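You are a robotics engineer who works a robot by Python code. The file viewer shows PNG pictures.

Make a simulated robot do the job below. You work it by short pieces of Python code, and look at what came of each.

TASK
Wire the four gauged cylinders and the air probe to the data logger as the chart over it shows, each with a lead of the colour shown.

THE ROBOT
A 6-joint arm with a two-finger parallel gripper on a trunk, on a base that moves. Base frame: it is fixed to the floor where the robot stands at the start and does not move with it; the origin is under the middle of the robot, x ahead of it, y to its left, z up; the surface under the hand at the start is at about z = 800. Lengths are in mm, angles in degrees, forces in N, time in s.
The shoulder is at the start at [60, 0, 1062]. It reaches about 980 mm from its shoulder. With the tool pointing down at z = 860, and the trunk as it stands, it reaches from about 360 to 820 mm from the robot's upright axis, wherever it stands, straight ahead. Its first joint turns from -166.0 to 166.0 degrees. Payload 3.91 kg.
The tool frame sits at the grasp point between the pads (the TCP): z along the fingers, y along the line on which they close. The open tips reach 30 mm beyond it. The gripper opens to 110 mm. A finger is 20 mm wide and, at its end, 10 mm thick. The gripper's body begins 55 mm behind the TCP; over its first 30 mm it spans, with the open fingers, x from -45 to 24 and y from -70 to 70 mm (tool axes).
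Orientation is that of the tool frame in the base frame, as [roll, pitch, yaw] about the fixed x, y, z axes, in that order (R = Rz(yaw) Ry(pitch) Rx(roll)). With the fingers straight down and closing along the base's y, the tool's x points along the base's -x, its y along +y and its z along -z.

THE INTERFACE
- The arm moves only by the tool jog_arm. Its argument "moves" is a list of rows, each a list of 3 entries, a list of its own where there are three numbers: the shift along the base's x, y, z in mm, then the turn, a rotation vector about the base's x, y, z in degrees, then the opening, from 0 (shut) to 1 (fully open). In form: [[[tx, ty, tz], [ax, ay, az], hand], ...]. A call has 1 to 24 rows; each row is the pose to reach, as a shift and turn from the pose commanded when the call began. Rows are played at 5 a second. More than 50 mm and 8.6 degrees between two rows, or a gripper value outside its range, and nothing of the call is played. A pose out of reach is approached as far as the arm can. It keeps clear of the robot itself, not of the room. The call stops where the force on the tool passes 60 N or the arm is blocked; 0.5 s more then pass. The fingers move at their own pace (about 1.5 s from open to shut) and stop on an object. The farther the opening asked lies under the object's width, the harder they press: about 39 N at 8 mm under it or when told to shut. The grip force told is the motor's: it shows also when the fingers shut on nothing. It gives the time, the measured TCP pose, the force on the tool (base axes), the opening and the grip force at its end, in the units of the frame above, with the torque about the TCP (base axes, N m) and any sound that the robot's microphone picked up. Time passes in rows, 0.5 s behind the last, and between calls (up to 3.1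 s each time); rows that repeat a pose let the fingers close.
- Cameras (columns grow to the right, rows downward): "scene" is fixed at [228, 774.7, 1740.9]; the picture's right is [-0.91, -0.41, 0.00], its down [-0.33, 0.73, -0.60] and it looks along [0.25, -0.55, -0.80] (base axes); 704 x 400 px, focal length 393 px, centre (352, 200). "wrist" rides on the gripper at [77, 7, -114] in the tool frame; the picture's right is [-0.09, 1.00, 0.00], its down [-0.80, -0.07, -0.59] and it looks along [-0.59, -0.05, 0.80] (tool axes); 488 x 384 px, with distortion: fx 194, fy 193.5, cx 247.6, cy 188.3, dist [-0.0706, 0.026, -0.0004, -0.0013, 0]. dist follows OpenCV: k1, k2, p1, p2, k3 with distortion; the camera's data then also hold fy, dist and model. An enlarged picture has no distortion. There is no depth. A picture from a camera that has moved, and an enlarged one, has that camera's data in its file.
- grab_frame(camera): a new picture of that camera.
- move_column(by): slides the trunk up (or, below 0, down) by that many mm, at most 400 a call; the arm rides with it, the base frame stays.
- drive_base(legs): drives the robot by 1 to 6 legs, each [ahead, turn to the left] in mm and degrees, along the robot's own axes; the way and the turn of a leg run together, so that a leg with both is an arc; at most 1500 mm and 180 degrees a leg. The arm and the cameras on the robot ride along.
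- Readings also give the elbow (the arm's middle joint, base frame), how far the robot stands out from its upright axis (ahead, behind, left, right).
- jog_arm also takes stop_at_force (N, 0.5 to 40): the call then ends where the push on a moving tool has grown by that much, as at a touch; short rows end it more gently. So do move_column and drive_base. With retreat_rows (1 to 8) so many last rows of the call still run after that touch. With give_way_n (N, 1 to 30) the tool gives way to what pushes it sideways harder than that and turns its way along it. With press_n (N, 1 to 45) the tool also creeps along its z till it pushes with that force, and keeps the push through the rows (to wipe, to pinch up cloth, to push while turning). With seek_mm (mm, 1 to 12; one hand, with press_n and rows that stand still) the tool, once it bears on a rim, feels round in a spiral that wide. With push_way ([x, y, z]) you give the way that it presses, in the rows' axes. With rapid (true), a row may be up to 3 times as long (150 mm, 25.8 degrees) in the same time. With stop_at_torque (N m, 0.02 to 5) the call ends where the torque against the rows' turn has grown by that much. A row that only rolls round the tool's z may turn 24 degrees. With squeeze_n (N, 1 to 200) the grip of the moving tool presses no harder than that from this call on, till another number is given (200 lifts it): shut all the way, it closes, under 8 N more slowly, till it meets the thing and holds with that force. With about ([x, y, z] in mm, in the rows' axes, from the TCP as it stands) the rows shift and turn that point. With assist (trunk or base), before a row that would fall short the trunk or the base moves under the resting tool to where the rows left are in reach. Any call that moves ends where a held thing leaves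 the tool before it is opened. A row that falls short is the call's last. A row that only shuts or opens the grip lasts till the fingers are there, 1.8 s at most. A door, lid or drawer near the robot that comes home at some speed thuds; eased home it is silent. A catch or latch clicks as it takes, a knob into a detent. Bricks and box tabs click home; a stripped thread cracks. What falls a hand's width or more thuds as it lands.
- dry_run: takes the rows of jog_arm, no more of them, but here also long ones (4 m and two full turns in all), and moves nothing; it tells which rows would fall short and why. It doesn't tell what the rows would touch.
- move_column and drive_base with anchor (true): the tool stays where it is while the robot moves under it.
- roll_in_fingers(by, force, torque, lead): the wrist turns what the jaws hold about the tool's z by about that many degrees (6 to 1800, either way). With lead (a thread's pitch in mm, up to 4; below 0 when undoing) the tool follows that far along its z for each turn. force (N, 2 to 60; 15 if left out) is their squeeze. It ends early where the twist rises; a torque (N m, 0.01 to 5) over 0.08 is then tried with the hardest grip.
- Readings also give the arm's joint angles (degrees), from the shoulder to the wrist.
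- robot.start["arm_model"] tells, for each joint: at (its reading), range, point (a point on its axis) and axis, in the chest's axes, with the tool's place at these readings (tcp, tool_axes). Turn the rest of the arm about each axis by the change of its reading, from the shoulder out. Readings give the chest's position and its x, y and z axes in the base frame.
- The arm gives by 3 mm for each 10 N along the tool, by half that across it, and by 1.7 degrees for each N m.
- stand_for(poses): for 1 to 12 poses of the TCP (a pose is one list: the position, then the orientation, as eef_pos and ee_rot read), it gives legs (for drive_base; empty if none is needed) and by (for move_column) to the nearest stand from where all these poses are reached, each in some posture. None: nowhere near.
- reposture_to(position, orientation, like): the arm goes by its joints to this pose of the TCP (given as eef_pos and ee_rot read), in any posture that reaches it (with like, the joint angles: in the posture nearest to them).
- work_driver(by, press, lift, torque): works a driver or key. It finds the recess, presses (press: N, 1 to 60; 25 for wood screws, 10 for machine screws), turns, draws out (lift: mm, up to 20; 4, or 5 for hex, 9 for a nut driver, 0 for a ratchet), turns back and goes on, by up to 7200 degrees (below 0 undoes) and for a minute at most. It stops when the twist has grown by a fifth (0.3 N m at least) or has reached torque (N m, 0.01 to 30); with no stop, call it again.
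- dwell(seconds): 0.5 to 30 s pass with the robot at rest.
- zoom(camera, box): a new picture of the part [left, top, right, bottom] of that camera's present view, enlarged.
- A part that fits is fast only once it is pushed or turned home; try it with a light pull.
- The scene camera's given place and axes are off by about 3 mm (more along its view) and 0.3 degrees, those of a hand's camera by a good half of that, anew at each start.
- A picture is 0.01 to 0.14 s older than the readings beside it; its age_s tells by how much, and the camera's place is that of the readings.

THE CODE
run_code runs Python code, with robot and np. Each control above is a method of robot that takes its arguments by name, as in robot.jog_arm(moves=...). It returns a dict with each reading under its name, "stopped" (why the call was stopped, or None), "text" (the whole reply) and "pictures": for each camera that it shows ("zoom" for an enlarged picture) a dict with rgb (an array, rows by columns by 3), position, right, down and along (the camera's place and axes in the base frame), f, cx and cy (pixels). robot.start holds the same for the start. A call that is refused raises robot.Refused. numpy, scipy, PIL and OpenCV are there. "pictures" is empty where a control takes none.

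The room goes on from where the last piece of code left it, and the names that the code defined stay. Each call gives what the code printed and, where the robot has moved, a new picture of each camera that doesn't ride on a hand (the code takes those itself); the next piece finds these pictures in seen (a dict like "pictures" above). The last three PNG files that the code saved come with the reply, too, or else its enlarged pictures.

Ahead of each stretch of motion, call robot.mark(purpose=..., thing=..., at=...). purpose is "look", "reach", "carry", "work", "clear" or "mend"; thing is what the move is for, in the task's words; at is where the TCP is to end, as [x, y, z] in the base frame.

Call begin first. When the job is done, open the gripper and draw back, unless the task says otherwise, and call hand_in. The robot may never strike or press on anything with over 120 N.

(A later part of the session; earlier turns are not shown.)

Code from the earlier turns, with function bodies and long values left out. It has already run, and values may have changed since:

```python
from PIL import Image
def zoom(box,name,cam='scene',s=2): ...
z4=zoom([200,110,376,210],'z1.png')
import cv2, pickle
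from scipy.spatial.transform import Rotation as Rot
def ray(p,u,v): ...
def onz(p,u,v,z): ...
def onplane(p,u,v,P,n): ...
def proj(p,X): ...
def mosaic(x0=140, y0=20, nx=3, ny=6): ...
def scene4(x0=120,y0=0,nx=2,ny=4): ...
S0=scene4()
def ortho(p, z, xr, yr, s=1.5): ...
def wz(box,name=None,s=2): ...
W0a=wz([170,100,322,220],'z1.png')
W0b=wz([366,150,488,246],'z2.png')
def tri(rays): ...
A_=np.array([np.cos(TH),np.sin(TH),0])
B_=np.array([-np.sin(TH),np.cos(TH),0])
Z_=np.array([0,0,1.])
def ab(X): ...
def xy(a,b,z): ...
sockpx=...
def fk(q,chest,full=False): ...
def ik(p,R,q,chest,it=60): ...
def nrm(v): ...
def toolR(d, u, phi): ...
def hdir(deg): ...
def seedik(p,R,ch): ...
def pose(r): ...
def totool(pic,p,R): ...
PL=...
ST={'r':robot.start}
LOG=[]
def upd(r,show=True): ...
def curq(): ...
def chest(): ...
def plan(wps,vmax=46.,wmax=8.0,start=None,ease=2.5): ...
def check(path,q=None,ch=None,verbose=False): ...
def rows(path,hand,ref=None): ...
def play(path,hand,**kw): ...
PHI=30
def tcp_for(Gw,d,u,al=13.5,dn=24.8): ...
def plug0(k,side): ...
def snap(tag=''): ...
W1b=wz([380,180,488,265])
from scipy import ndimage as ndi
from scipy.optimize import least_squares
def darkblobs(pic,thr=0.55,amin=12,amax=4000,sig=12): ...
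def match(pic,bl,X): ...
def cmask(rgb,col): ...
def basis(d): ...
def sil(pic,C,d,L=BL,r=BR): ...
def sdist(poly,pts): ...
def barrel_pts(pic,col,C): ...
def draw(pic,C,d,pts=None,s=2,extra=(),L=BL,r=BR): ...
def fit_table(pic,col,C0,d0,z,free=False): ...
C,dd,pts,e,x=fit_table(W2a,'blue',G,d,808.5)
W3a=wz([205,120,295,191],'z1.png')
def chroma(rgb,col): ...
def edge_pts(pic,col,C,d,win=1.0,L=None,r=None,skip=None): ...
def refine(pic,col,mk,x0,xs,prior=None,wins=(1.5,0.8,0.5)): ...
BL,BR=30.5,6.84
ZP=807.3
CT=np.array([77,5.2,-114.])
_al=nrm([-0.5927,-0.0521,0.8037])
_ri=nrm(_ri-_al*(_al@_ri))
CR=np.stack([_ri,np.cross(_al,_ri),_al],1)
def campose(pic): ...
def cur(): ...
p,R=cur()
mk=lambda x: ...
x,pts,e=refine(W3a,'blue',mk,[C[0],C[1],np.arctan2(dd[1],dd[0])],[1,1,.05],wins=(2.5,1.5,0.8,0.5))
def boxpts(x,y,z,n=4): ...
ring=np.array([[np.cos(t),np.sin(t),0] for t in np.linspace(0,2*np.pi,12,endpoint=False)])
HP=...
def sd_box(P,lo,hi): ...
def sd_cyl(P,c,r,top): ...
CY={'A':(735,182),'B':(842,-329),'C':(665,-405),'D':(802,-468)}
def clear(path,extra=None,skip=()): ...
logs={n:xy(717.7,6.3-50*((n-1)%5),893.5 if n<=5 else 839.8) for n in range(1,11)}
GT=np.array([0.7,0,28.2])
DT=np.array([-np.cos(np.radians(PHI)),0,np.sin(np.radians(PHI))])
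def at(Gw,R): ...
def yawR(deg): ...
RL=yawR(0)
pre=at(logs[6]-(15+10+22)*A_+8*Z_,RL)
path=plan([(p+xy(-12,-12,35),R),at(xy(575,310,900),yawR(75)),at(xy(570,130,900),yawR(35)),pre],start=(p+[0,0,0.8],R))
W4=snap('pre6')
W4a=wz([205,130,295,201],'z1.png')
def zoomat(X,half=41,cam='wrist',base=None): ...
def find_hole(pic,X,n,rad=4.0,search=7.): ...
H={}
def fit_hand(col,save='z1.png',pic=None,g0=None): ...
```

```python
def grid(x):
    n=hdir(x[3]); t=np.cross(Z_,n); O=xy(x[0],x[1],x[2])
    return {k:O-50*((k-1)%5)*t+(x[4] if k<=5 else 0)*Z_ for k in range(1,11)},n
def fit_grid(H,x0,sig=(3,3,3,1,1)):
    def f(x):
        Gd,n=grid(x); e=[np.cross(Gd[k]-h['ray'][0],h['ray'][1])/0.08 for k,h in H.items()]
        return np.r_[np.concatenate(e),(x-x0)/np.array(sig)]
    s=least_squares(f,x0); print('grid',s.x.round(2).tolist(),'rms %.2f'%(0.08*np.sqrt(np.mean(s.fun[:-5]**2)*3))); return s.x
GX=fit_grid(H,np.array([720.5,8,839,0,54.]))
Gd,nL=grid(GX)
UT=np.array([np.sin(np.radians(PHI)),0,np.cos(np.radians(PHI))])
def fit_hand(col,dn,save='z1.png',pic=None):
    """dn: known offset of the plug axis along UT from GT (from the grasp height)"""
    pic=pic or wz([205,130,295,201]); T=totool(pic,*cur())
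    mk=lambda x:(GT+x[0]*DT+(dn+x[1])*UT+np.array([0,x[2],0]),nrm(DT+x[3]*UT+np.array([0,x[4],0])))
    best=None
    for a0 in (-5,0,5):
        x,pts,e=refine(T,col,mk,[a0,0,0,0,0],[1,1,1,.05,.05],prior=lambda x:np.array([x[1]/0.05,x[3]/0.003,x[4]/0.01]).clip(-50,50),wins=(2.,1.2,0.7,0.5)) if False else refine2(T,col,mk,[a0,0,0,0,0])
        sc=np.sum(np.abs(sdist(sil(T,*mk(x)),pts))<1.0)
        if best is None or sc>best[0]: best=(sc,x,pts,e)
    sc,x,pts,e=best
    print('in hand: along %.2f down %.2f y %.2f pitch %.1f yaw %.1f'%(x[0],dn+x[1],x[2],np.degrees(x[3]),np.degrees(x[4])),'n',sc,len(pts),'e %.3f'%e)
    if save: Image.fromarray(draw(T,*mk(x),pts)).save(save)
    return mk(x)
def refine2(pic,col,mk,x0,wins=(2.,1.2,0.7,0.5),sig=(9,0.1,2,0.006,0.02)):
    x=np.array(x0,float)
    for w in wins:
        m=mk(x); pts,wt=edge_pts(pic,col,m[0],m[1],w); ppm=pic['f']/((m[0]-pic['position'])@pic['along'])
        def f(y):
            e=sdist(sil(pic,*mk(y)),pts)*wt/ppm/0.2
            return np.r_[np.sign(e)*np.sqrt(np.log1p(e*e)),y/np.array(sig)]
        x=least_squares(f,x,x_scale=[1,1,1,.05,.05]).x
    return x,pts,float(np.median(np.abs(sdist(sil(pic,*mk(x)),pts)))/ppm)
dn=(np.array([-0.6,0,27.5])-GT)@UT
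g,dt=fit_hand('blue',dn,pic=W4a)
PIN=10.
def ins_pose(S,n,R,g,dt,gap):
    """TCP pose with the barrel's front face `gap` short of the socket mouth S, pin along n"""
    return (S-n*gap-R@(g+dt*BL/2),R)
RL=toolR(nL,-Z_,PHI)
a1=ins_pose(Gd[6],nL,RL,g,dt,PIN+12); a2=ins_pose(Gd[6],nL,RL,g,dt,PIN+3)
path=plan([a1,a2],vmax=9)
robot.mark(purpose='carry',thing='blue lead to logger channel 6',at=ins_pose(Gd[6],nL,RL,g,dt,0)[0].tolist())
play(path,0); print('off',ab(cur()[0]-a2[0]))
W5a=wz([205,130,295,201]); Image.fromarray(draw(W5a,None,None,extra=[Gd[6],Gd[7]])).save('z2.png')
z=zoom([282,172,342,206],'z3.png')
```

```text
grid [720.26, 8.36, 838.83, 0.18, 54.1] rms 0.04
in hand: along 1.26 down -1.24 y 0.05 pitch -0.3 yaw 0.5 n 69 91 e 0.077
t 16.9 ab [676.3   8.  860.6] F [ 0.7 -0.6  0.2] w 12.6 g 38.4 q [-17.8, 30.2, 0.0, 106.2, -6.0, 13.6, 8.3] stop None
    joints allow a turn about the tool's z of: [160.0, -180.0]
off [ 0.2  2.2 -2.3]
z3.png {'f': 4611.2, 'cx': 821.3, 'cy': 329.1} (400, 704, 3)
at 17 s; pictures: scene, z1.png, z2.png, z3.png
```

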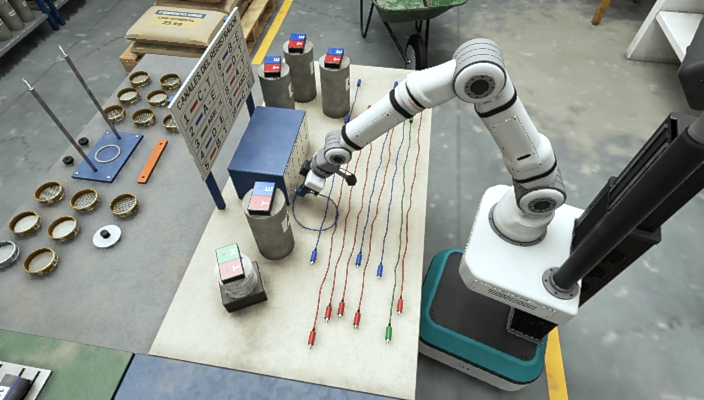

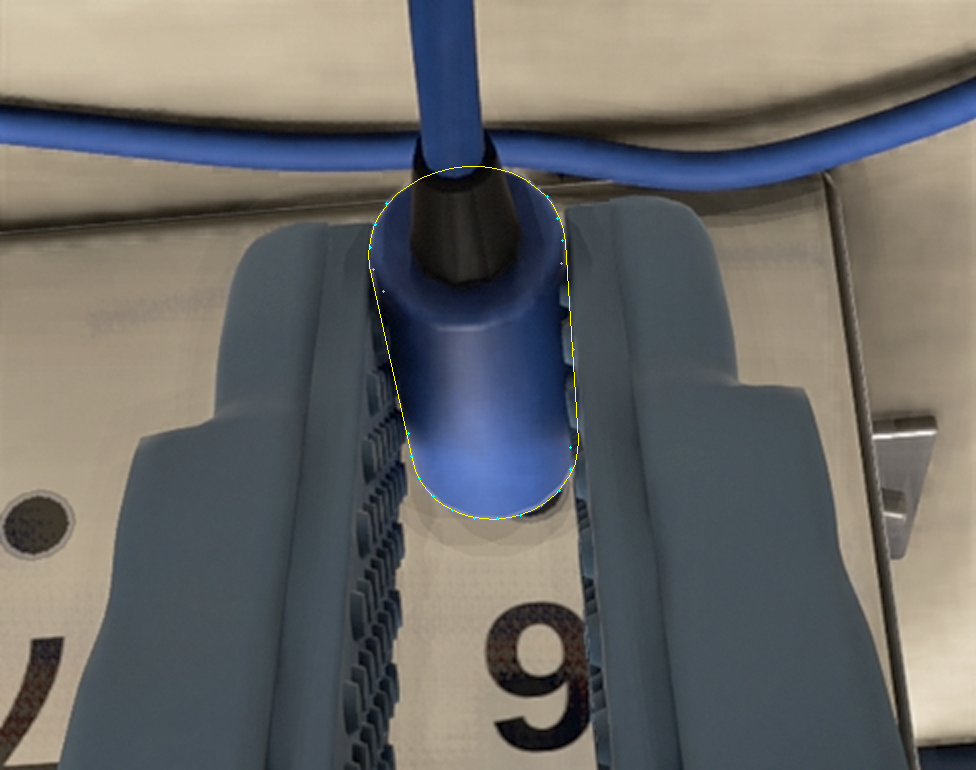

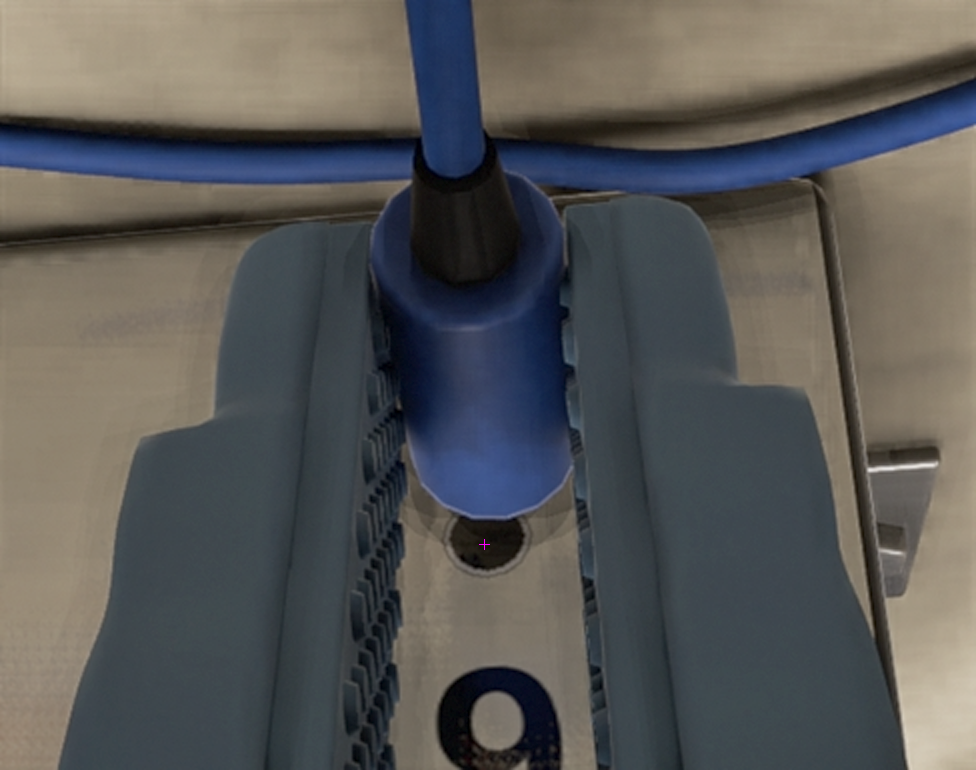

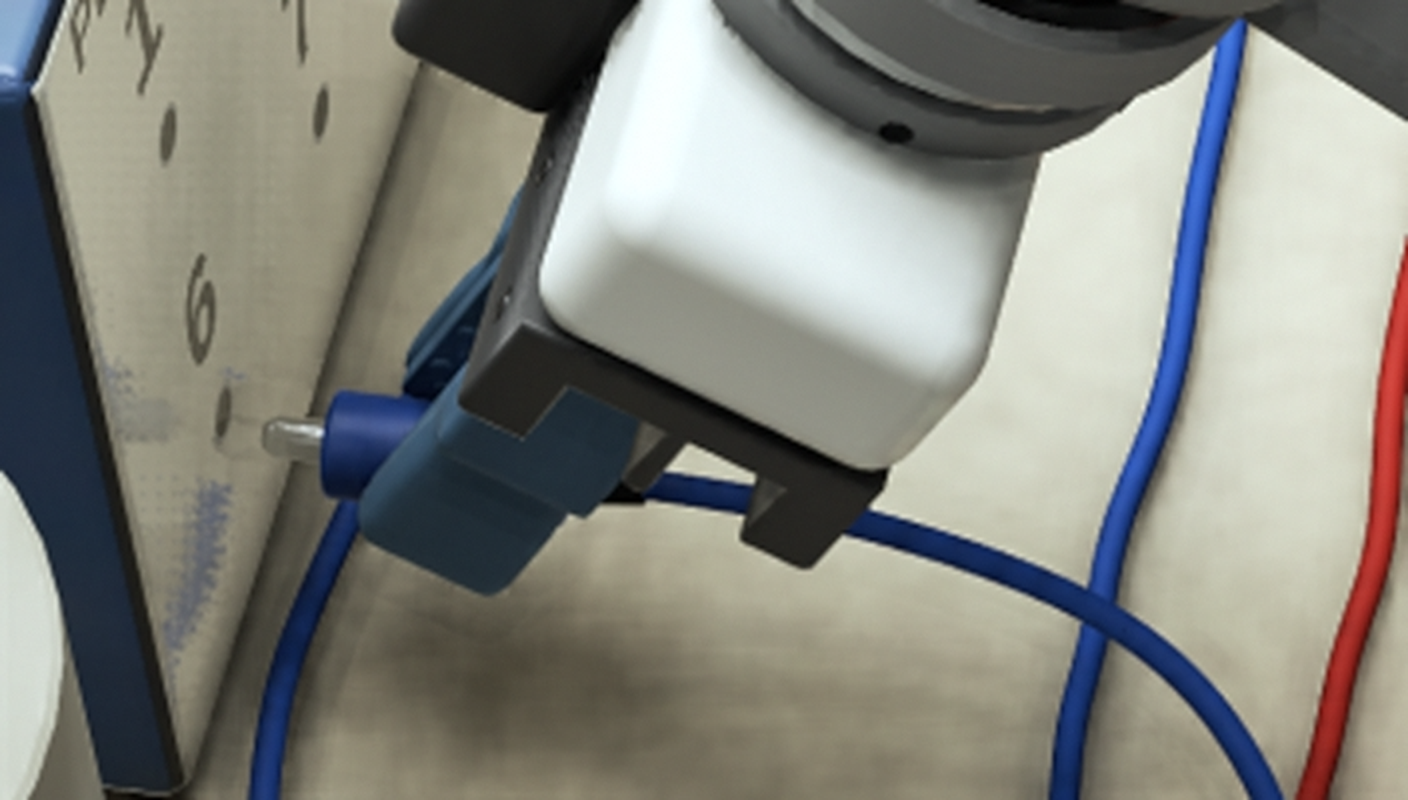

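```python
p,R=cur(); print(ab(p),ab(a2[0]),np.degrees(Rot.from_matrix(R@RL.T).as_rotvec()))
z=robot.zoom(camera='scene',box=[282,172,342,206])['pictures']['zoom']
off=np.array([223.5,413])/2-0.25-proj(z,Gd[6])[0]; print(off)
z2=dict(z,cx=z['cx']+off[0],cy=z['cy']+off[1])
Cw=p+R@g; dw=R@dt
Image.fromarray(draw(z2,Cw,dw,extra=[Gd[6],Gd[7],Gd[1],Cw+dw*(BL/2+10),Cw+dw*BL/2,p+R@[10,16,30],p+R@[-10,16,30]])).save('z3.png')
H2={}
for n in (7,8,9,10,5):
    zz=zoomat(Gd[n]); h=find_hole(zz,Gd[n],nL,3.3); H2[n]=h; print(n,ab(h['P']-Gd[n]),round(h['r'],2),round(h['inl'],2),ab(tri([h['ray'],H[n]['ray']])[0]))
GX2=fit_grid(H2,GX)
for L in LOG: print(L['time_s'],ab(L['eef_pos']),L['chest position'],L['joint angles'],L['robot x, y, heading'])
```

```text
[677.4  10.3 860. ] [677.3   8.1 862.3] [ 0.1  0.1 -0.4]
[33.8  2.8]
7 [-0.   0.4 -0.8] 3.25 1.0 [732.1 -45.1 832.5]
8 [-0.   0.5 -0.9] 3.24 1.0 [731.1 -97.7 833. ]
9 [-0.   0.6 -1. ] 3.24 1.0 [ 730.6 -150.1  833.3]
10 [-0.   0.6 -1.2] 3.24 1.0 [ 730.2 -202.3  833.5]
5 [-0.   0.7 -1.3] 3.25 1.0 [ 730.7 -202.8  890.3]
grid [721.58, 8.32, 837.44, -0.05, 54.09] rms 0.05
1.9 [ 315.3 -372.4 1032.1] [-0.1, -0.8, 953.9] [39.0, 6.7, 0.0, 106.5, 0.0, 66.7, -39.0] [-2.1, -1.4, 0.1]
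6.7 [641.2 434.1 905.3] [-0.2, -0.6, 953.9] [-45.8, 48.5, 0.0, 64.4, 31.8, 55.5, -75.7] [-2.1, -1.4, 0.1]
8.3 [654.4 433.3 834. ] [-0.1, -0.6, 953.9] [-45.3, 53.9, 0.0, 65.2, 34.2, 49.4, -78.5] [-2.1, -1.4, 0.1]
10.3 [652.1 434.  831.1] [-0.1, -0.7, 953.9] [-45.4, 54.0, 0.0, 65.6, 34.5, 48.9, -78.8] [-2.1, -1.4, 0.1]
11.2 [652.2 434.  831.1] [-0.1, -0.7, 953.9] [-45.4, 54.1, 0.0, 65.6, 34.4, 48.9, -78.8] [-2.1, -1.4, 0.1]
14.8 [659.6   5.5 874.5] [-0.1, -0.7, 953.9] [-17.5, 27.1, 0.0, 109.2, -5.3, 13.8, 7.4] [-2.1, -1.4, 0.1]
16.9 [676.3   8.  860.6] [-0.1, -0.7, 953.9] [-17.8, 30.2, 0.0, 106.2, -6.0, 13.6, 8.3] [-2.1, -1.4, 0.1]
at 17 s; pictures: z3.png
```

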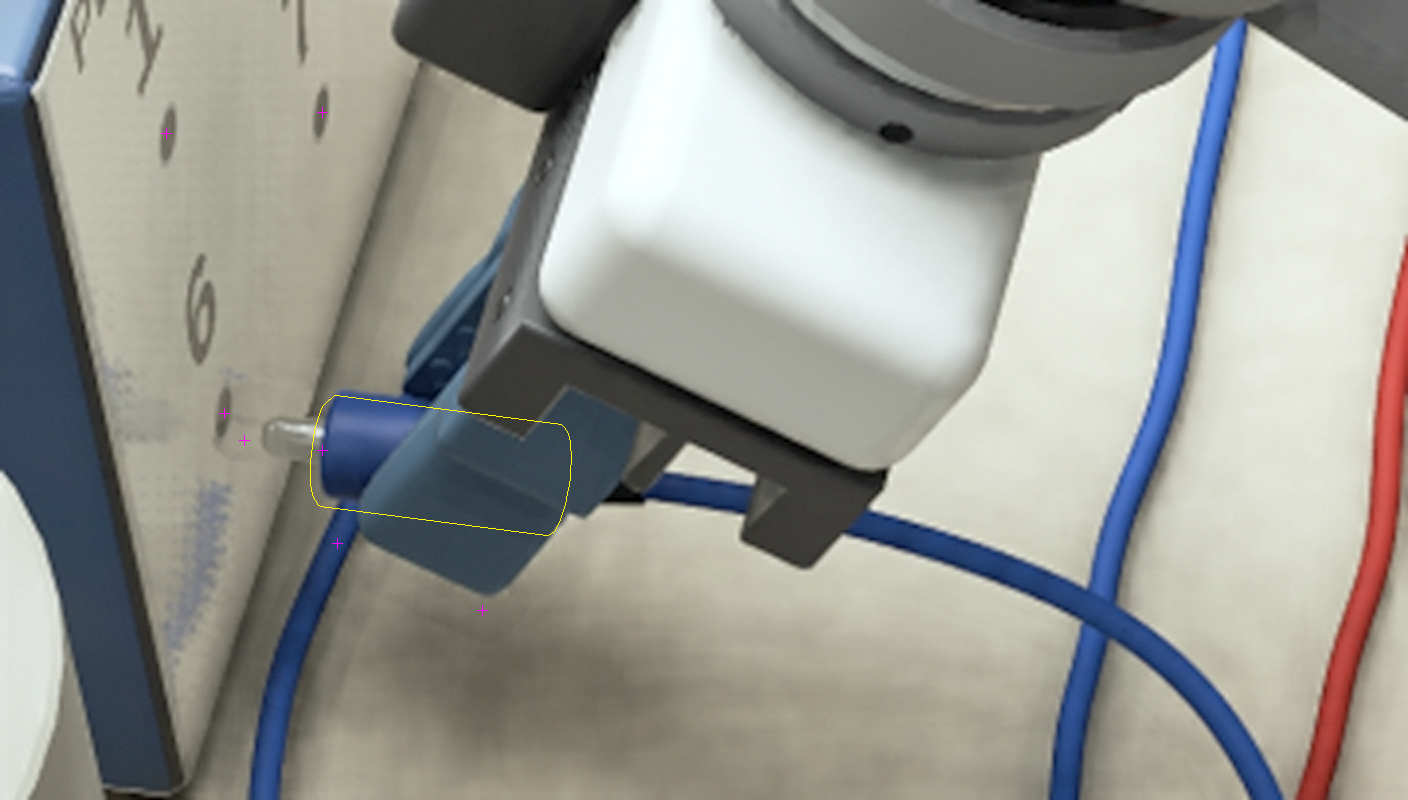

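```python
GX=GX2; Gd,nL=grid(GX); PIN=9.
p,R=cur()
home=ins_pose(Gd[6],nL,R,g,dt,0)[0]; gap=(home-p)@nL; print('gap',gap,'lat',ab(home-p-gap*nL))
gs=[gap-1,gap-2.5]+list(np.arange(gap-4,-6.1,-1.3))
path=[(home-x*nL,R) for x in gs]
robot.mark(purpose='work',thing='press blue plug into logger channel 6',at=home.tolist())
rr=play(path,0,stop_at_force=10)
print(ab(cur()[0]-home),rr['wrist_torque'])
def look_log(ns,x0=None,sig=(3,3,3,0.3,0.1)):
    H={}; Gd,nL=grid(GX)
    for n in ns:
        zz=zoomat(Gd[n]); h=find_hole(zz,Gd[n],nL,3.25,search=6)
        if h['inl']>0.85 and h['con']>35 and abs(h['r']-3.25)<0.25: H[n]=h
    print('holes',list(H)); return fit_grid(H,GX,sig)
X3=look_log([7,8,9,10,5]); g3,dt3=fit_hand('blue',dn)
p,R=cur(); print('front vs socket',ab(p+R@(g3+dt3*BL/2)-grid(X3)[0][6]))
z=zoom([282,172,342,206],'z3.png')
```

```text
gap 14.168625512787935 lat [-0.  -2.1  0.9]
t 20.3 ab [686.7   7.6 861.9] F [-0.5  0.1 -0.4] w 12.6 g 38.7 q [-17.6, 31.3, 0.0, 104.0, -4.6, 14.9, 6.8] stop stopped in row 13: the force on the tool changed by as much as was asked; the commanded pose now lies on the row's line, as far along as the tool got
    joints allow a turn about the tool's z of: [160.0, -180.0] | stopped in row 13: the force on the tool changed by as much as was asked; the commanded pose now lies on the row's line, as far along as the tool got
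[-3.7 -1.1  1.6] [-0.02, 0.01, -0.01]
holes [7, 8, 9, 10, 5]
grid [721.54, 6.67, 838.57, -0.08, 54.08] rms 0.06
in hand: along 1.03 down -1.21 y -0.11 pitch 0.1 yaw 0.3 n 60 81 e 0.066
front vs socket [-3.9  0.4  0.3]
z3.png {'f': 4611.2, 'cx': 821.3, 'cy': 329.1} (400, 704, 3)
at 20 s; pictures: scene, z1.png, z3.png
```

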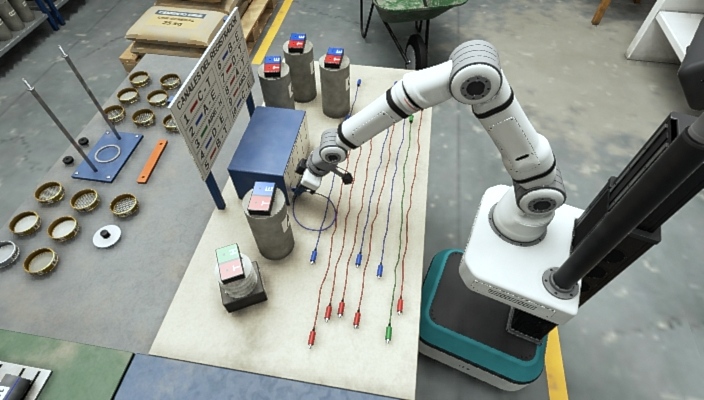

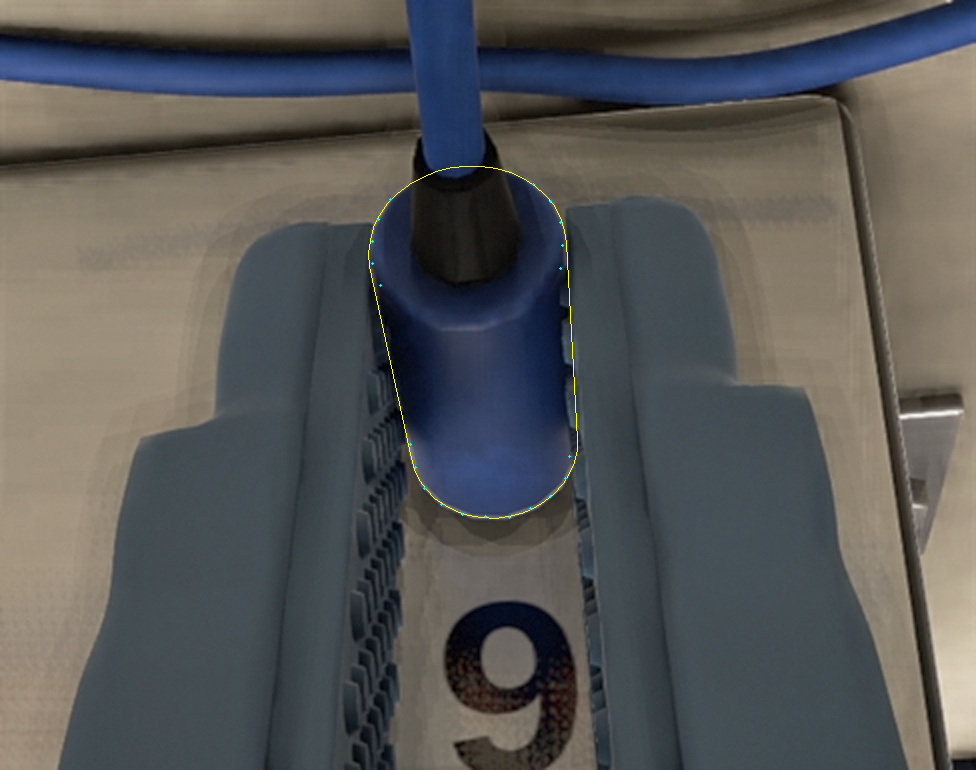

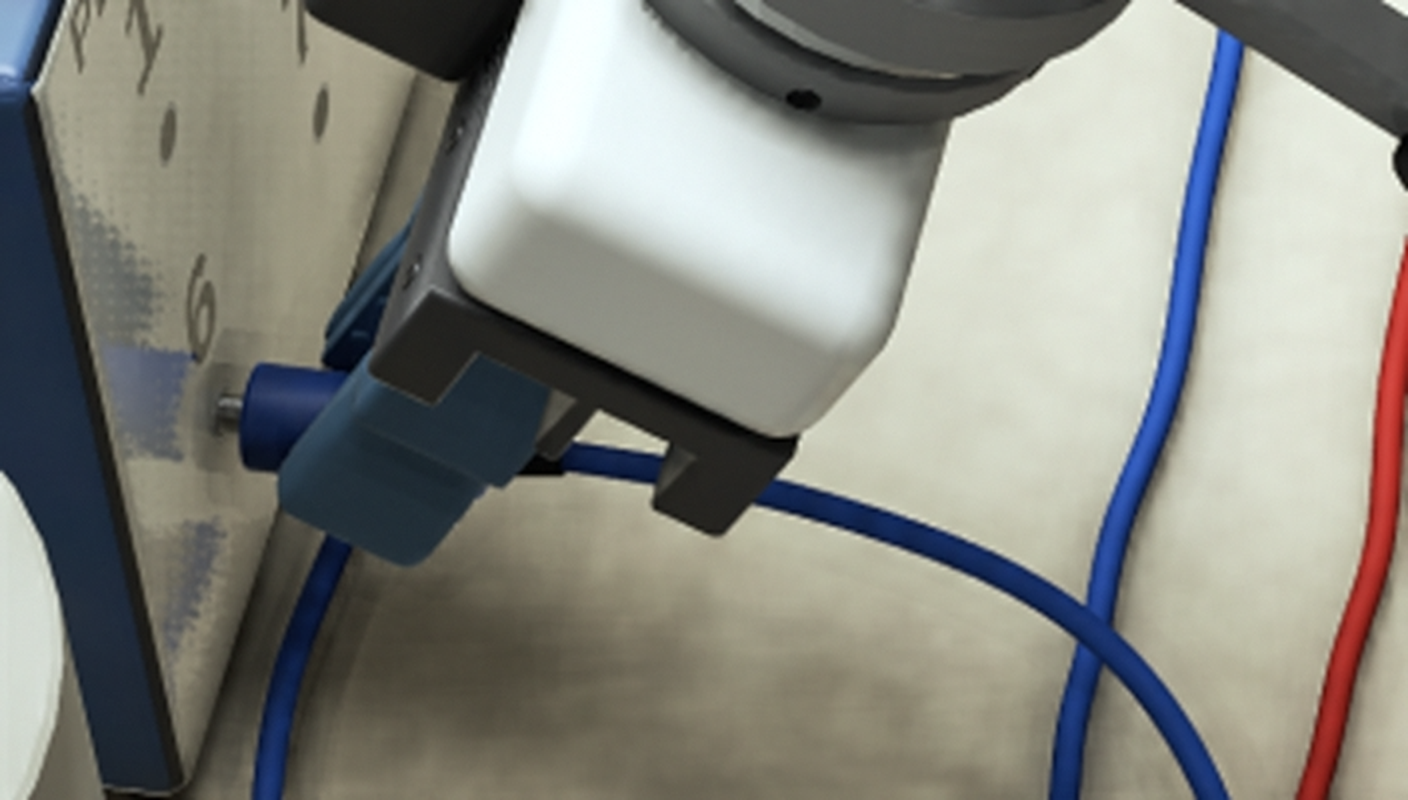

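```python
p,R=cur()
path=[(p+x*nL,R) for x in np.arange(1.5,11.1,1.2)]
rr=play(path,0,stop_at_force=28)
print(rr['text'])
X3=look_log([7,8,9,10,5]); g3,dt3=fit_hand('blue',dn)
p,R=cur(); print('front vs socket',ab(p+R@(g3+dt3*BL/2)-grid(X3)[0][6]))
z=zoom([282,172,342,206],'z3.png')
```

```text
t 22.2 ab [689.9   8.5 862.4] F [-18.5  -0.6   1.4] w 12.6 g 39.2 q [-17.6, 32.2, 0.0, 102.4, -4.8, 16.3, 6.7] stop None
    joints allow a turn about the tool's z of: [160.0, -180.0] | heard: snap
time_s: 22.2
eef_pos: [663.9, 187.9, 862.4]
ee_rot: [-179.9, 29.3, -164.7]
contact_force: [-17.7, -5.4, 1.4]
wrist_torque: [-0.08, 0.26, 0.02]
width: 12.6
grasp_force: 39.2
joint angles: [-17.6, 32.2, 0.0, 102.4, -4.8, 16.3, 6.7]
elbow: [291.8, 72.4, 1274.7]
joints allow a turn about the tool's z of: [160.0, -180.0]
trunk travel left (down, up): [-380.0, 230.0]
robot x, y, heading: [-2.1, -1.4, 0.1]
stands out: [692.0, 260.0, 263.0, 263.0]
chest position: [-1.3, 0.1, 955.1]
chest axes: [[1.0, 0.0, 0.0015], [0.0, 1.0, 0.0004], [-0.0015, -0.0004, 1.0]]
heard: snap
holes [7, 8, 9, 10, 5]
grid [719.95, 9.6, 837.64, 0.18, 54.07] rms 0.04
in hand: along 1.00 down -1.22 y -0.11 pitch 0.1 yaw 0.3 n 60 79 e 0.061
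front vs socket [ 0.9  0.2 -0. ]
z3.png {'f': 4611.2, 'cx': 821.3, 'cy': 329.1} (400, 704, 3)
at 22 s; pictures: scene, z1.png, z3.png
```

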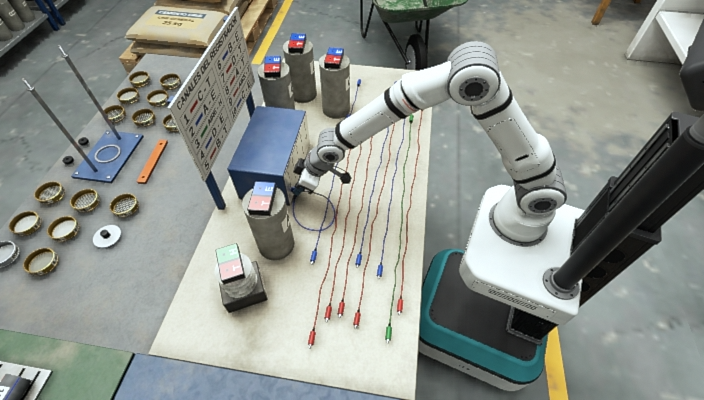

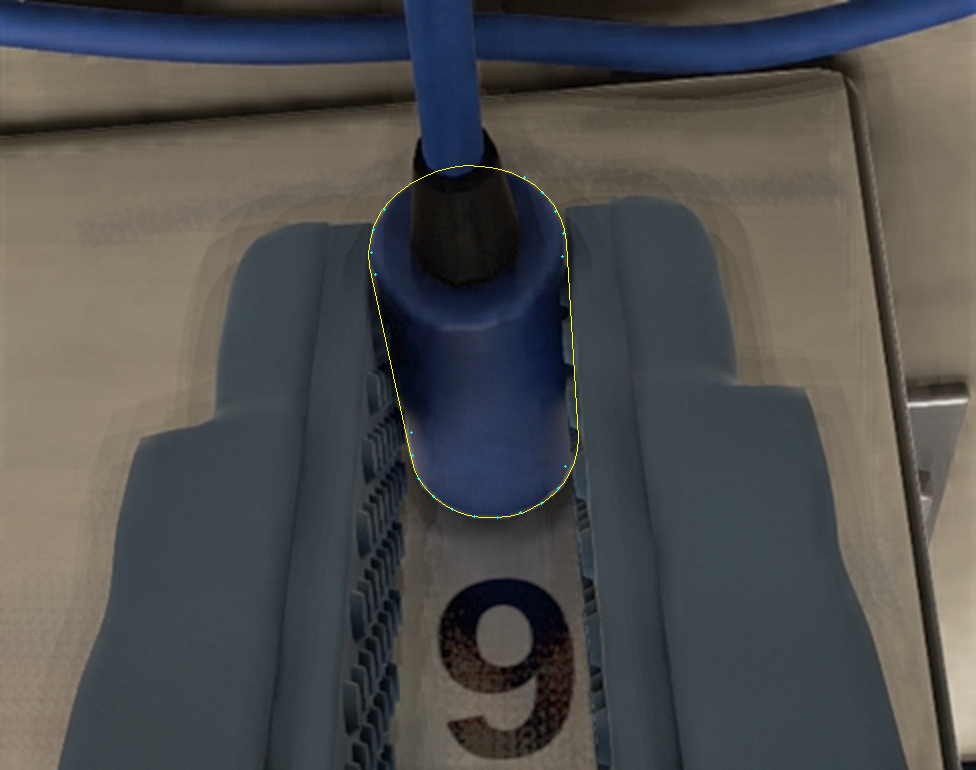

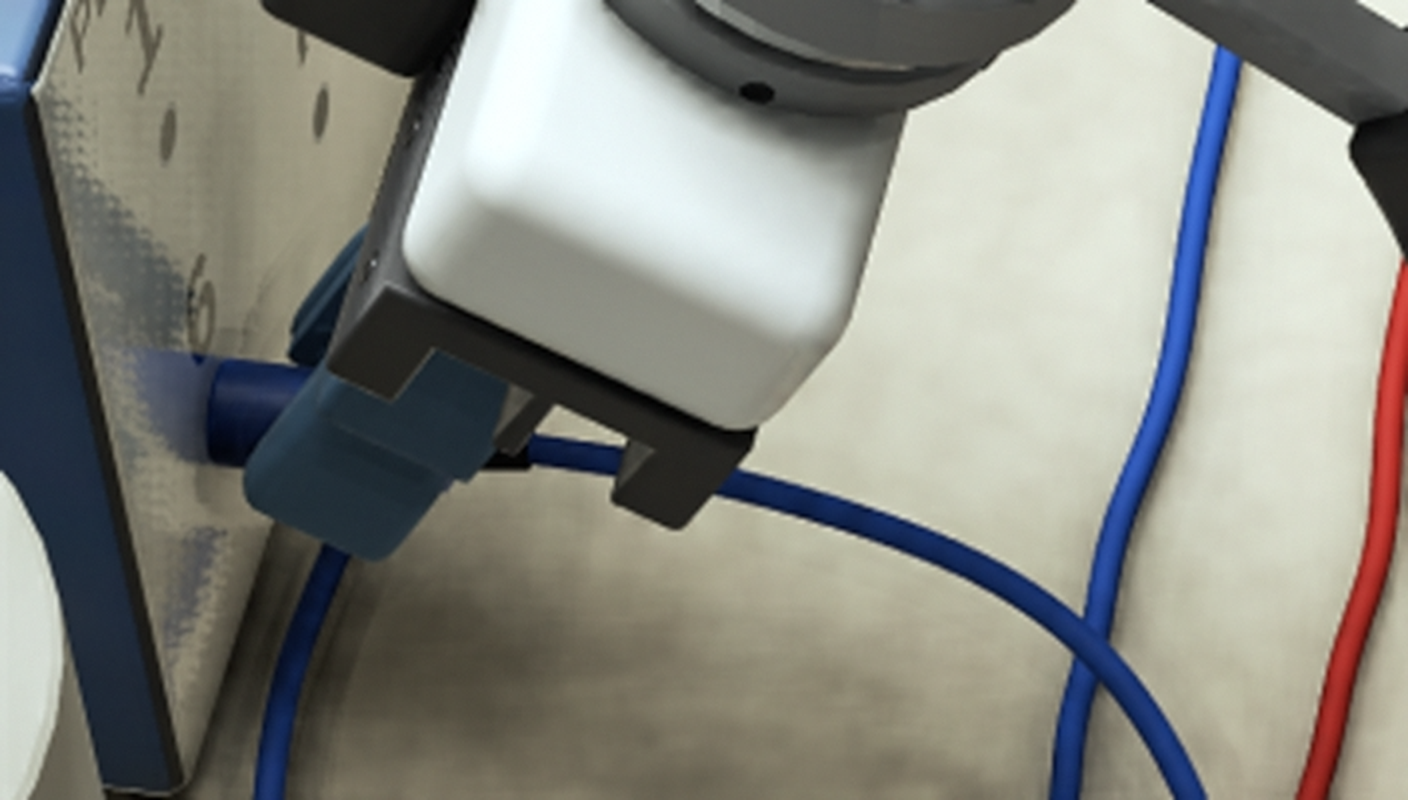

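```python
def jog(rows_,**kw): return upd(robot.jog_arm(moves=[[np.round(np.array(a,float),2).tolist(),[0,0,0],h] for a,h in rows_],**kw))
robot.mark(purpose='work',thing='light pull on the plug in logger channel 6',at=p.tolist())
rr=jog([(-4*nL,0),(-6.5*nL,0),(-7.6*nL,0)])
GX=np.array([720.8,8.2,838.1,0.05,54.08]); Gd,nL=grid(GX)
CAL=[(z4,(712/2,541/2),Gd[1]),(z4,(748/2,437/2),Gd[2]),(z4,(732/2,636/2),Gd[6]),(z4,(765/2,535/2),Gd[7]),(z4,(843/2,156/2),Gd[5]),(z4,(856/2,256/2),Gd[10]),
     (S0,(613.5,1398),xy(652,447.3,807.3))]
Cs,ds,pts,e,_=fit_table(S0,'blue',xy(645,445,807.3),B_,807.3); CAL[-1]=(S0,tuple(proj(S0,Cs)[0]),xy(652,447.3,807.3)); print(ab(Cs),e)
for k in ('red5','green','red4','red3','blue3','blue4','red2'):
    C0,d0=plug0(k,-1); Cs,ds,pts,e,_=fit_table(S0,k,C0,d0,807.3); Cw,dw,pts,e2,_=fit_table(W0a,k,C0,d0,807.3)
    print(k,ab(Cs),ab(Cw),round(e,2),round(e2,2)); CAL.append((S0,tuple(proj(S0,Cs)[0]),Cw))
def scal(pic,x=None):
    x=SX if x is None else x; q=dict(pic); M=Rot.from_rotvec(np.radians(x[3:])).as_matrix(); q['position']=pic['position']+x[:3]
    for k in('right','down','along'): q[k]=M@pic[k]
    return q
def scene_cal():
    def f(x):
        e=[np.cross(X-ray(scal(pc,x),*uv)[0],ray(scal(pc,x),*uv)[1]) for pc,uv,X in CAL]
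        return np.r_[np.concatenate(e)/1.2,x/np.array([4,4,5,.35,.35,.35])]
    s=least_squares(f,np.zeros(6),loss='soft_l1'); print('scene',s.x.round(2).tolist(),(np.linalg.norm(s.fun[:-6].reshape(-1,3),axis=1)*1.2).round(1)); return s.x
SX=scene_cal()
for k,(pc,u,v) in sockpx.items(): print(k,ab(onz(scal(pc),u/2,v/2,960 if 'AIRE' in k else 1020)))
```

```text
t 22.9 ab [689.6   8.4 862. ] F [ 2.2  0.1 -0.7] w 12.6 g 39.3 q [-17.6, 31.7, 0.0, 103.4, -5.4, 14.9, 7.2] stop None
    joints allow a turn about the tool's z of: [160.0, -180.0]
[645.5 446.7 807.3] 0.5917228996298564
red5 [ 350.5 -464.4  807.3] [ 358.5 -467.2  807.3] 1.07 0.61
green [ 385.3 -393.6  807.3] [ 393.5 -394.4  807.3] 0.99 0.5
red4 [ 440.4 -413.7  807.3] [ 448.5 -415.7  807.3] 0.91 0.52
red3 [ 507.2 -433.9  807.3] [ 515.5 -435.8  807.3] 0.98 0.63
blue3 [ 457.5 -574.2  807.3] [ 466.1 -578.7  807.3] 1.06 1.22
blue4 [ 400.9 -551.1  807.3] [ 409.3 -555.9  807.3] 1.08 1.21
red2 [ 538.8 -418.6  807.3] [ 547.1 -420.6  807.3] 0.9 0.65
scene [3.83, 5.6, 0.31, -0.13, -0.1, 0.11] [0.2 0.6 0.7 0.5 0.6 0.6 1.4 0.2 0.8 0.3 0.5 0.8 1.  0.6]
B-E [ 861.6 -353.3 1020. ]
B-T [ 851.4 -312.2 1020. ]
D-E [ 815.3 -497.1 1020. ]
D-T [ 810.7 -454.7 1020. ]
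C-E [ 674.8 -432.7 1020. ]
C-T [ 674.9 -390.4 1020. ]
A-E [ 735.1  154.  1020. ]
A-T [ 731.2  196.2 1020. ]
AIRE-H [784.  307.2 960. ]
AIRE-T [763.3 343.7 960. ]
at 23 s; pictures: scene
```

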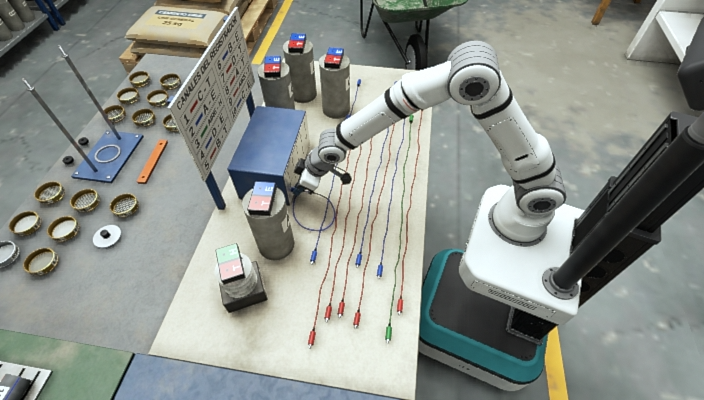

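```python
S0c=scal(S0)
def plug0(k,side):
    v=PL[k]; a,b=(v[0],v[1]) if side>0 else (v[2],v[3])
    Pa,Pb=onz(S0c,*a,ZP),onz(S0c,*b,ZP); d=nrm(Pb-Pa)
    return (Pa+Pb)/2,d
CY={'A':(739,181),'B':(846,-333),'C':(668,-409),'D':(806,-473)}
OP=26/110; HOV=55
G,d=plug0('blue1',-1); print(ab(G),ab(d*100))
p,R=cur(); hov=at(G+HOV*Z_,toolR(d,-Z_,PHI))
path=plan([(p+xy(-22,0,45),R),at(xy(625,-150,925),yawR(-45)),hov])
ok,_=check(path); c=clear(path[2:])
if ok and c>5:
    robot.mark(purpose='clear',thing='plug in logger channel 6',at=(p+xy(-22,0,45)).tolist())
    jog([((0,0,0),OP)])
    robot.mark(purpose='reach',thing='blue lead, free plug for cylinder B socket E',at=at(G,hov[1])[0].tolist())
    play(path,OP)
def look_plug(col,G,d,half=55,save='z1.png'):
    pic=zoomat(G,half); C,dd,pts,e,_=fit_table(pic,col,G,d,ZP)
    mk=lambda x:(np.array([x[0],x[1],ZP]),np.array([np.cos(x[2]),np.sin(x[2]),0]))
    x,pts,e=refine(pic,col,mk,[C[0],C[1],np.arctan2(dd[1],dd[0])],[1,1,.05],wins=(1.5,0.8,0.5)); C,dd=mk(x)
    print('plug',ab(C),'moved',ab(C-G),'dir %.1f'%np.degrees(np.arctan2(dd@B_,dd@A_)),'e %.3f'%e,len(pts))
    if save: Image.fromarray(draw(pic,C,dd,pts)).save(save)
    return C,dd
def wfull(name='w.png'):
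    cur(); Image.fromarray(ST['pic']['rgb']).resize((976,768),Image.LANCZOS).save(name)
wfull(); C,dd=look_plug('blue',G,d)
```

```text
[ 631.3 -319.9  807.3] [  5.9 -99.8   0. ]
rows 15 qmin [-17.9  19.2  87.8 -38.2  14.9   6.3] qmax [  3.3  37.6 108.3  -4.2  49.2  92.1] max step [ 2.3  4.4  4.8  7.5  3.  12.3] err 0.0
clear [(32, ('fing', 'C'), 12), (35, ('fing', 'logger'), 0), (39, ('body', 'logger'), 12), (49, ('box', 'C'), 12), (61, ('body', 'C'), 12)]
t 23.5 ab [691.1   8.2 862.4] F [ 0.1 -0.2  0.3] w 26.2 g 0.1 q [-17.6, 31.6, 0.0, 103.5, -5.3, 15.0, 7.1] stop None
    mean force: [0.4, 0.3, -1.14] | joints allow a turn about the tool's z of: [160.0, -180.0]
t 27.0 ab [ 627.8 -306.3  888.9] F [-0.3  0.7  0.5] w 26.2 g 0.0 q [3.5, 37.1, 0.0, 88.6, -37.9, 48.9, 91.9] stop None
    joints allow a turn about the tool's z of: [80.0, -260.0]
plug [ 619.2 -355.   807.3] moved [-12.1 -35.1   0. ] dir -97.2 e 0.074 110
at 27 s; pictures: scene, w.png, z1.png
```

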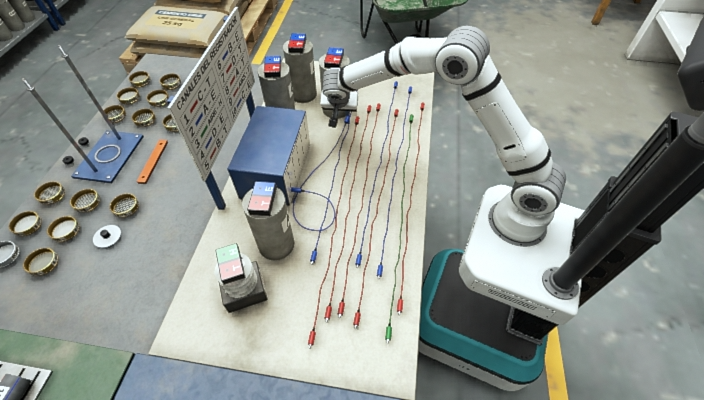

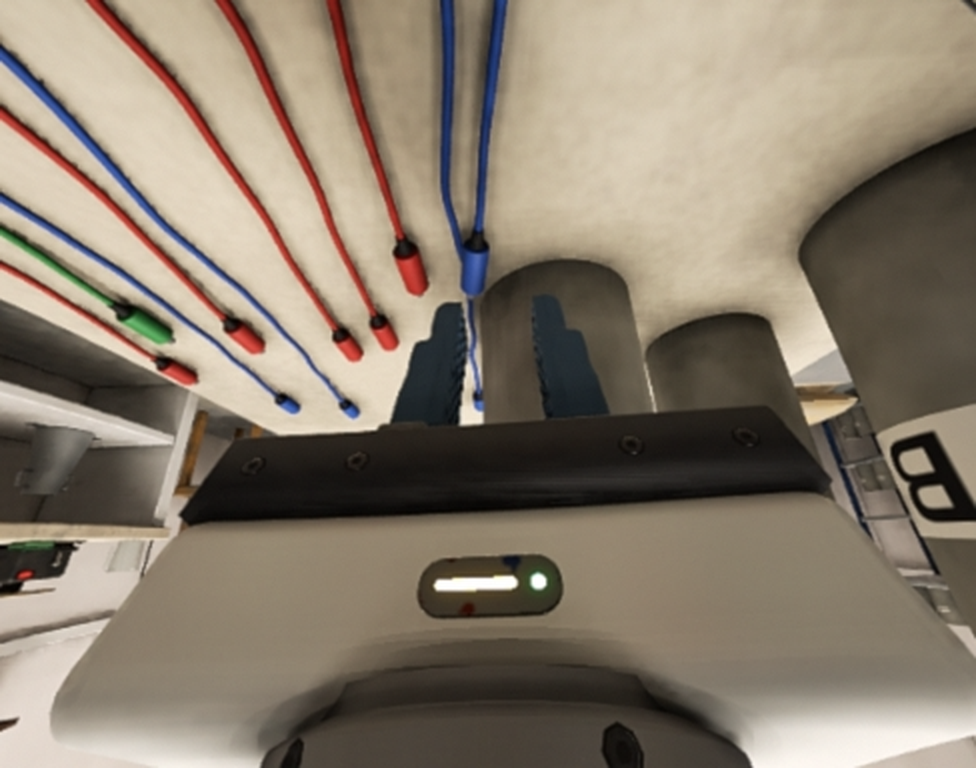

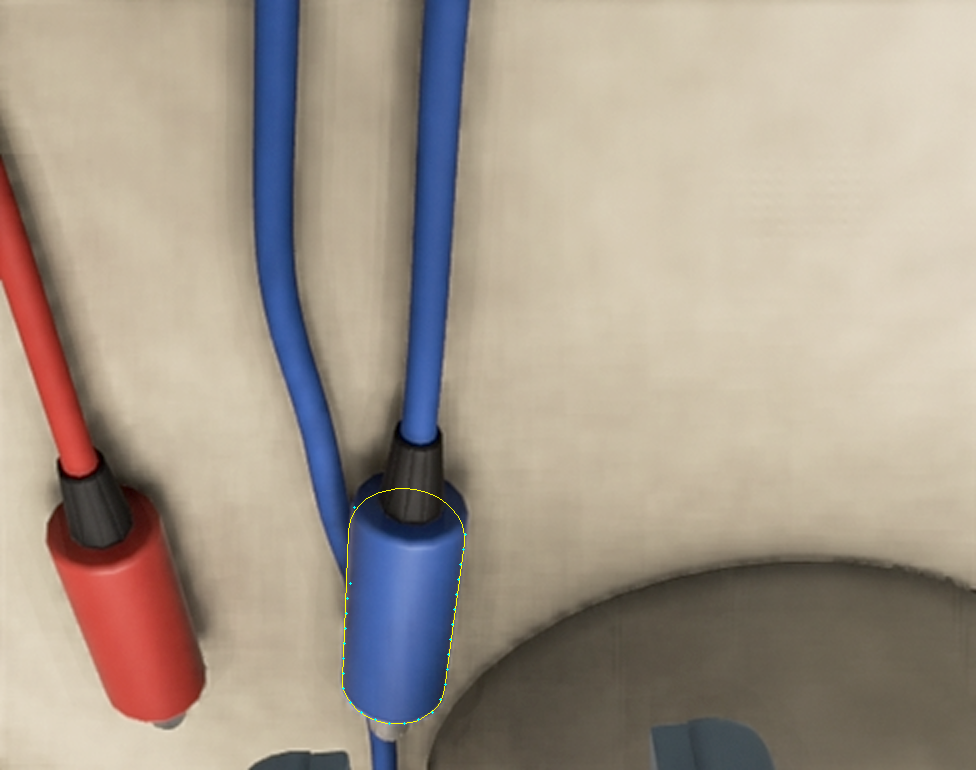

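```python
pic=zoomat(C,55)
mk=lambda x:(np.array([x[0],x[1],ZP+15*abs(np.sin(x[3]))]),np.array([np.cos(x[2])*np.cos(x[3]),np.sin(x[2])*np.cos(x[3]),np.sin(x[3])]))
for pit in (0.05,0.1):
    C0=onz(pic,*proj(pic,C-1.2*dd)[0],ZP+15*pit)
    x,pts,e=refine(pic,'blue',mk,[C0[0],C0[1],np.arctan2(dd[1],dd[0]),pit],[1,1,.05,.05],wins=(1.5,0.8,0.5)); print(ab(mk(x)[0]),np.degrees(x[2:]),e,len(pts))
C1,d1=mk(x)
Image.fromarray(draw(pic,C1,d1,pts)).save('z1.png')
P0=ST['pic']
def circ(pic,uvs,z,r=None):
    P=np.array([ab(onz(pic,u,v,z))[:2] for u,v in uvs])
    c0=P.mean(0)+50*nrm(P.mean(0)-ab(pic['position'])[:2])
    s=least_squares(lambda x:np.linalg.norm(P-x[:2],axis=1)-(r or x[2]),np.r_[c0,50]); return s.x,s.fun
print('C',circ(P0,[(u/2,v/2) for u,v in((482,300),(495,279),(520,265),(560,259),(600,263),(622,275))],800.3,50))
print('B',circ(P0,[(u/2,v/2) for u,v in((800,250),(815,215),(860,180),(920,150),(970,131))],800.3,50))
print('D',circ(P0,[(u/2,v/2) for u,v in((647,348),(665,330),(700,317),(740,313),(765,318))],800.3,50))
```

```text
[ 619.5 -351.1  809. ] [-83.    6.7] 0.11060627995958737 125
[ 619.5 -351.1  809.1] [-83.    6.7] 0.11702553773639061 125
C (array([ 669.8, -406.3,   50. ]), array([-0.9,  0.9,  1. , -1.2, -0.5,  0.6]))
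B (array([ 850.9, -331.4,   50. ]), array([-2.6,  2. ,  1.6, -0.7, -1.8]))
D (array([ 807. , -471.4,   50. ]), array([-1.9,  1.6,  0.6, -1.5, -0.1]))
at 27 s; pictures: z1.png
```

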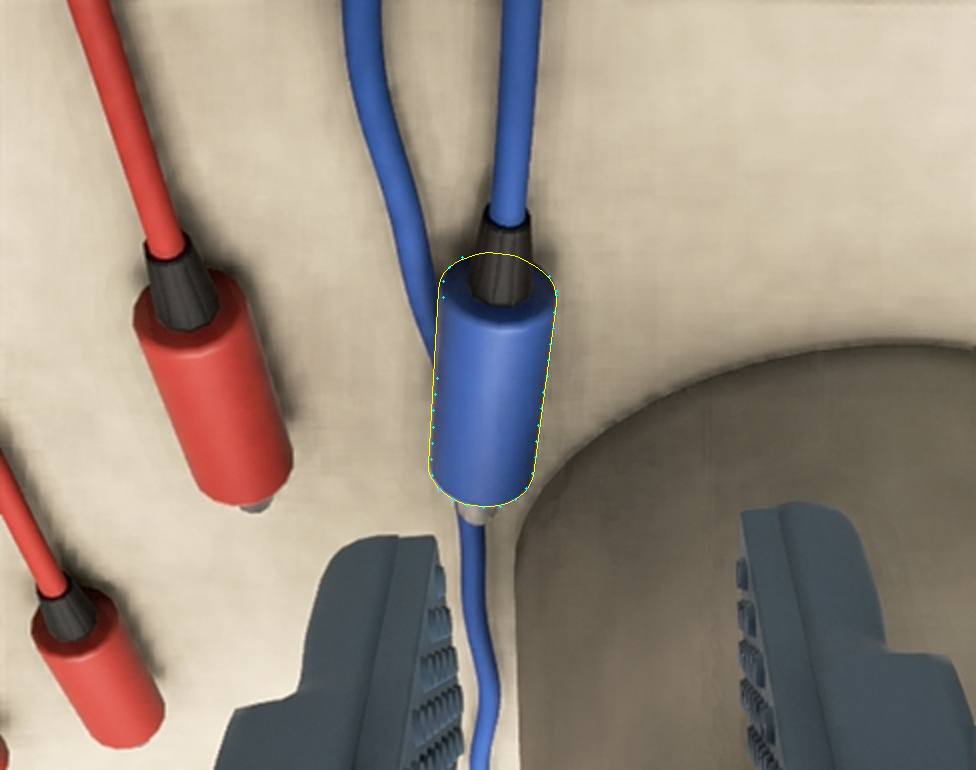

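```python
CY={'A':(739,181),'B':(849,-332),'C':(669.5,-407),'D':(807,-472)}
dh=nrm([d1[0],d1[1],0]); R=toolR(dh,-Z_,PHI)
pt=C1-15*dh-0.5*A_; pt[2]=833.7
zt=R[:,2]
path=plan([(pt-22*dh+30*Z_,R),(pt-5*dh+8*Z_,R),(pt,R)],vmax=16)
robot.mark(purpose='reach',thing='blue lead, free plug for cylinder B socket E',at=pt.tolist())
play(path,np.linspace(OP,21.5/110,len(path)).clip(0,1) if False else 22/110)
p,R=cur(); print(ab(p-pt))
pic=wz([205,130,295,201],'z1.png')
```

```text
t 28.7 ab [ 620.9 -337.6  834.6] F [-0.2  1.3  1.8] w 21.7 g 0.2 q [5.8, 44.2, 0.0, 84.7, -38.7, 51.1, 102.1] stop None
    joints allow a turn about the tool's z of: [70.0, -270.0]
[ 1.2 -0.6  0.8]
at 29 s; pictures: scene, z1.png
```

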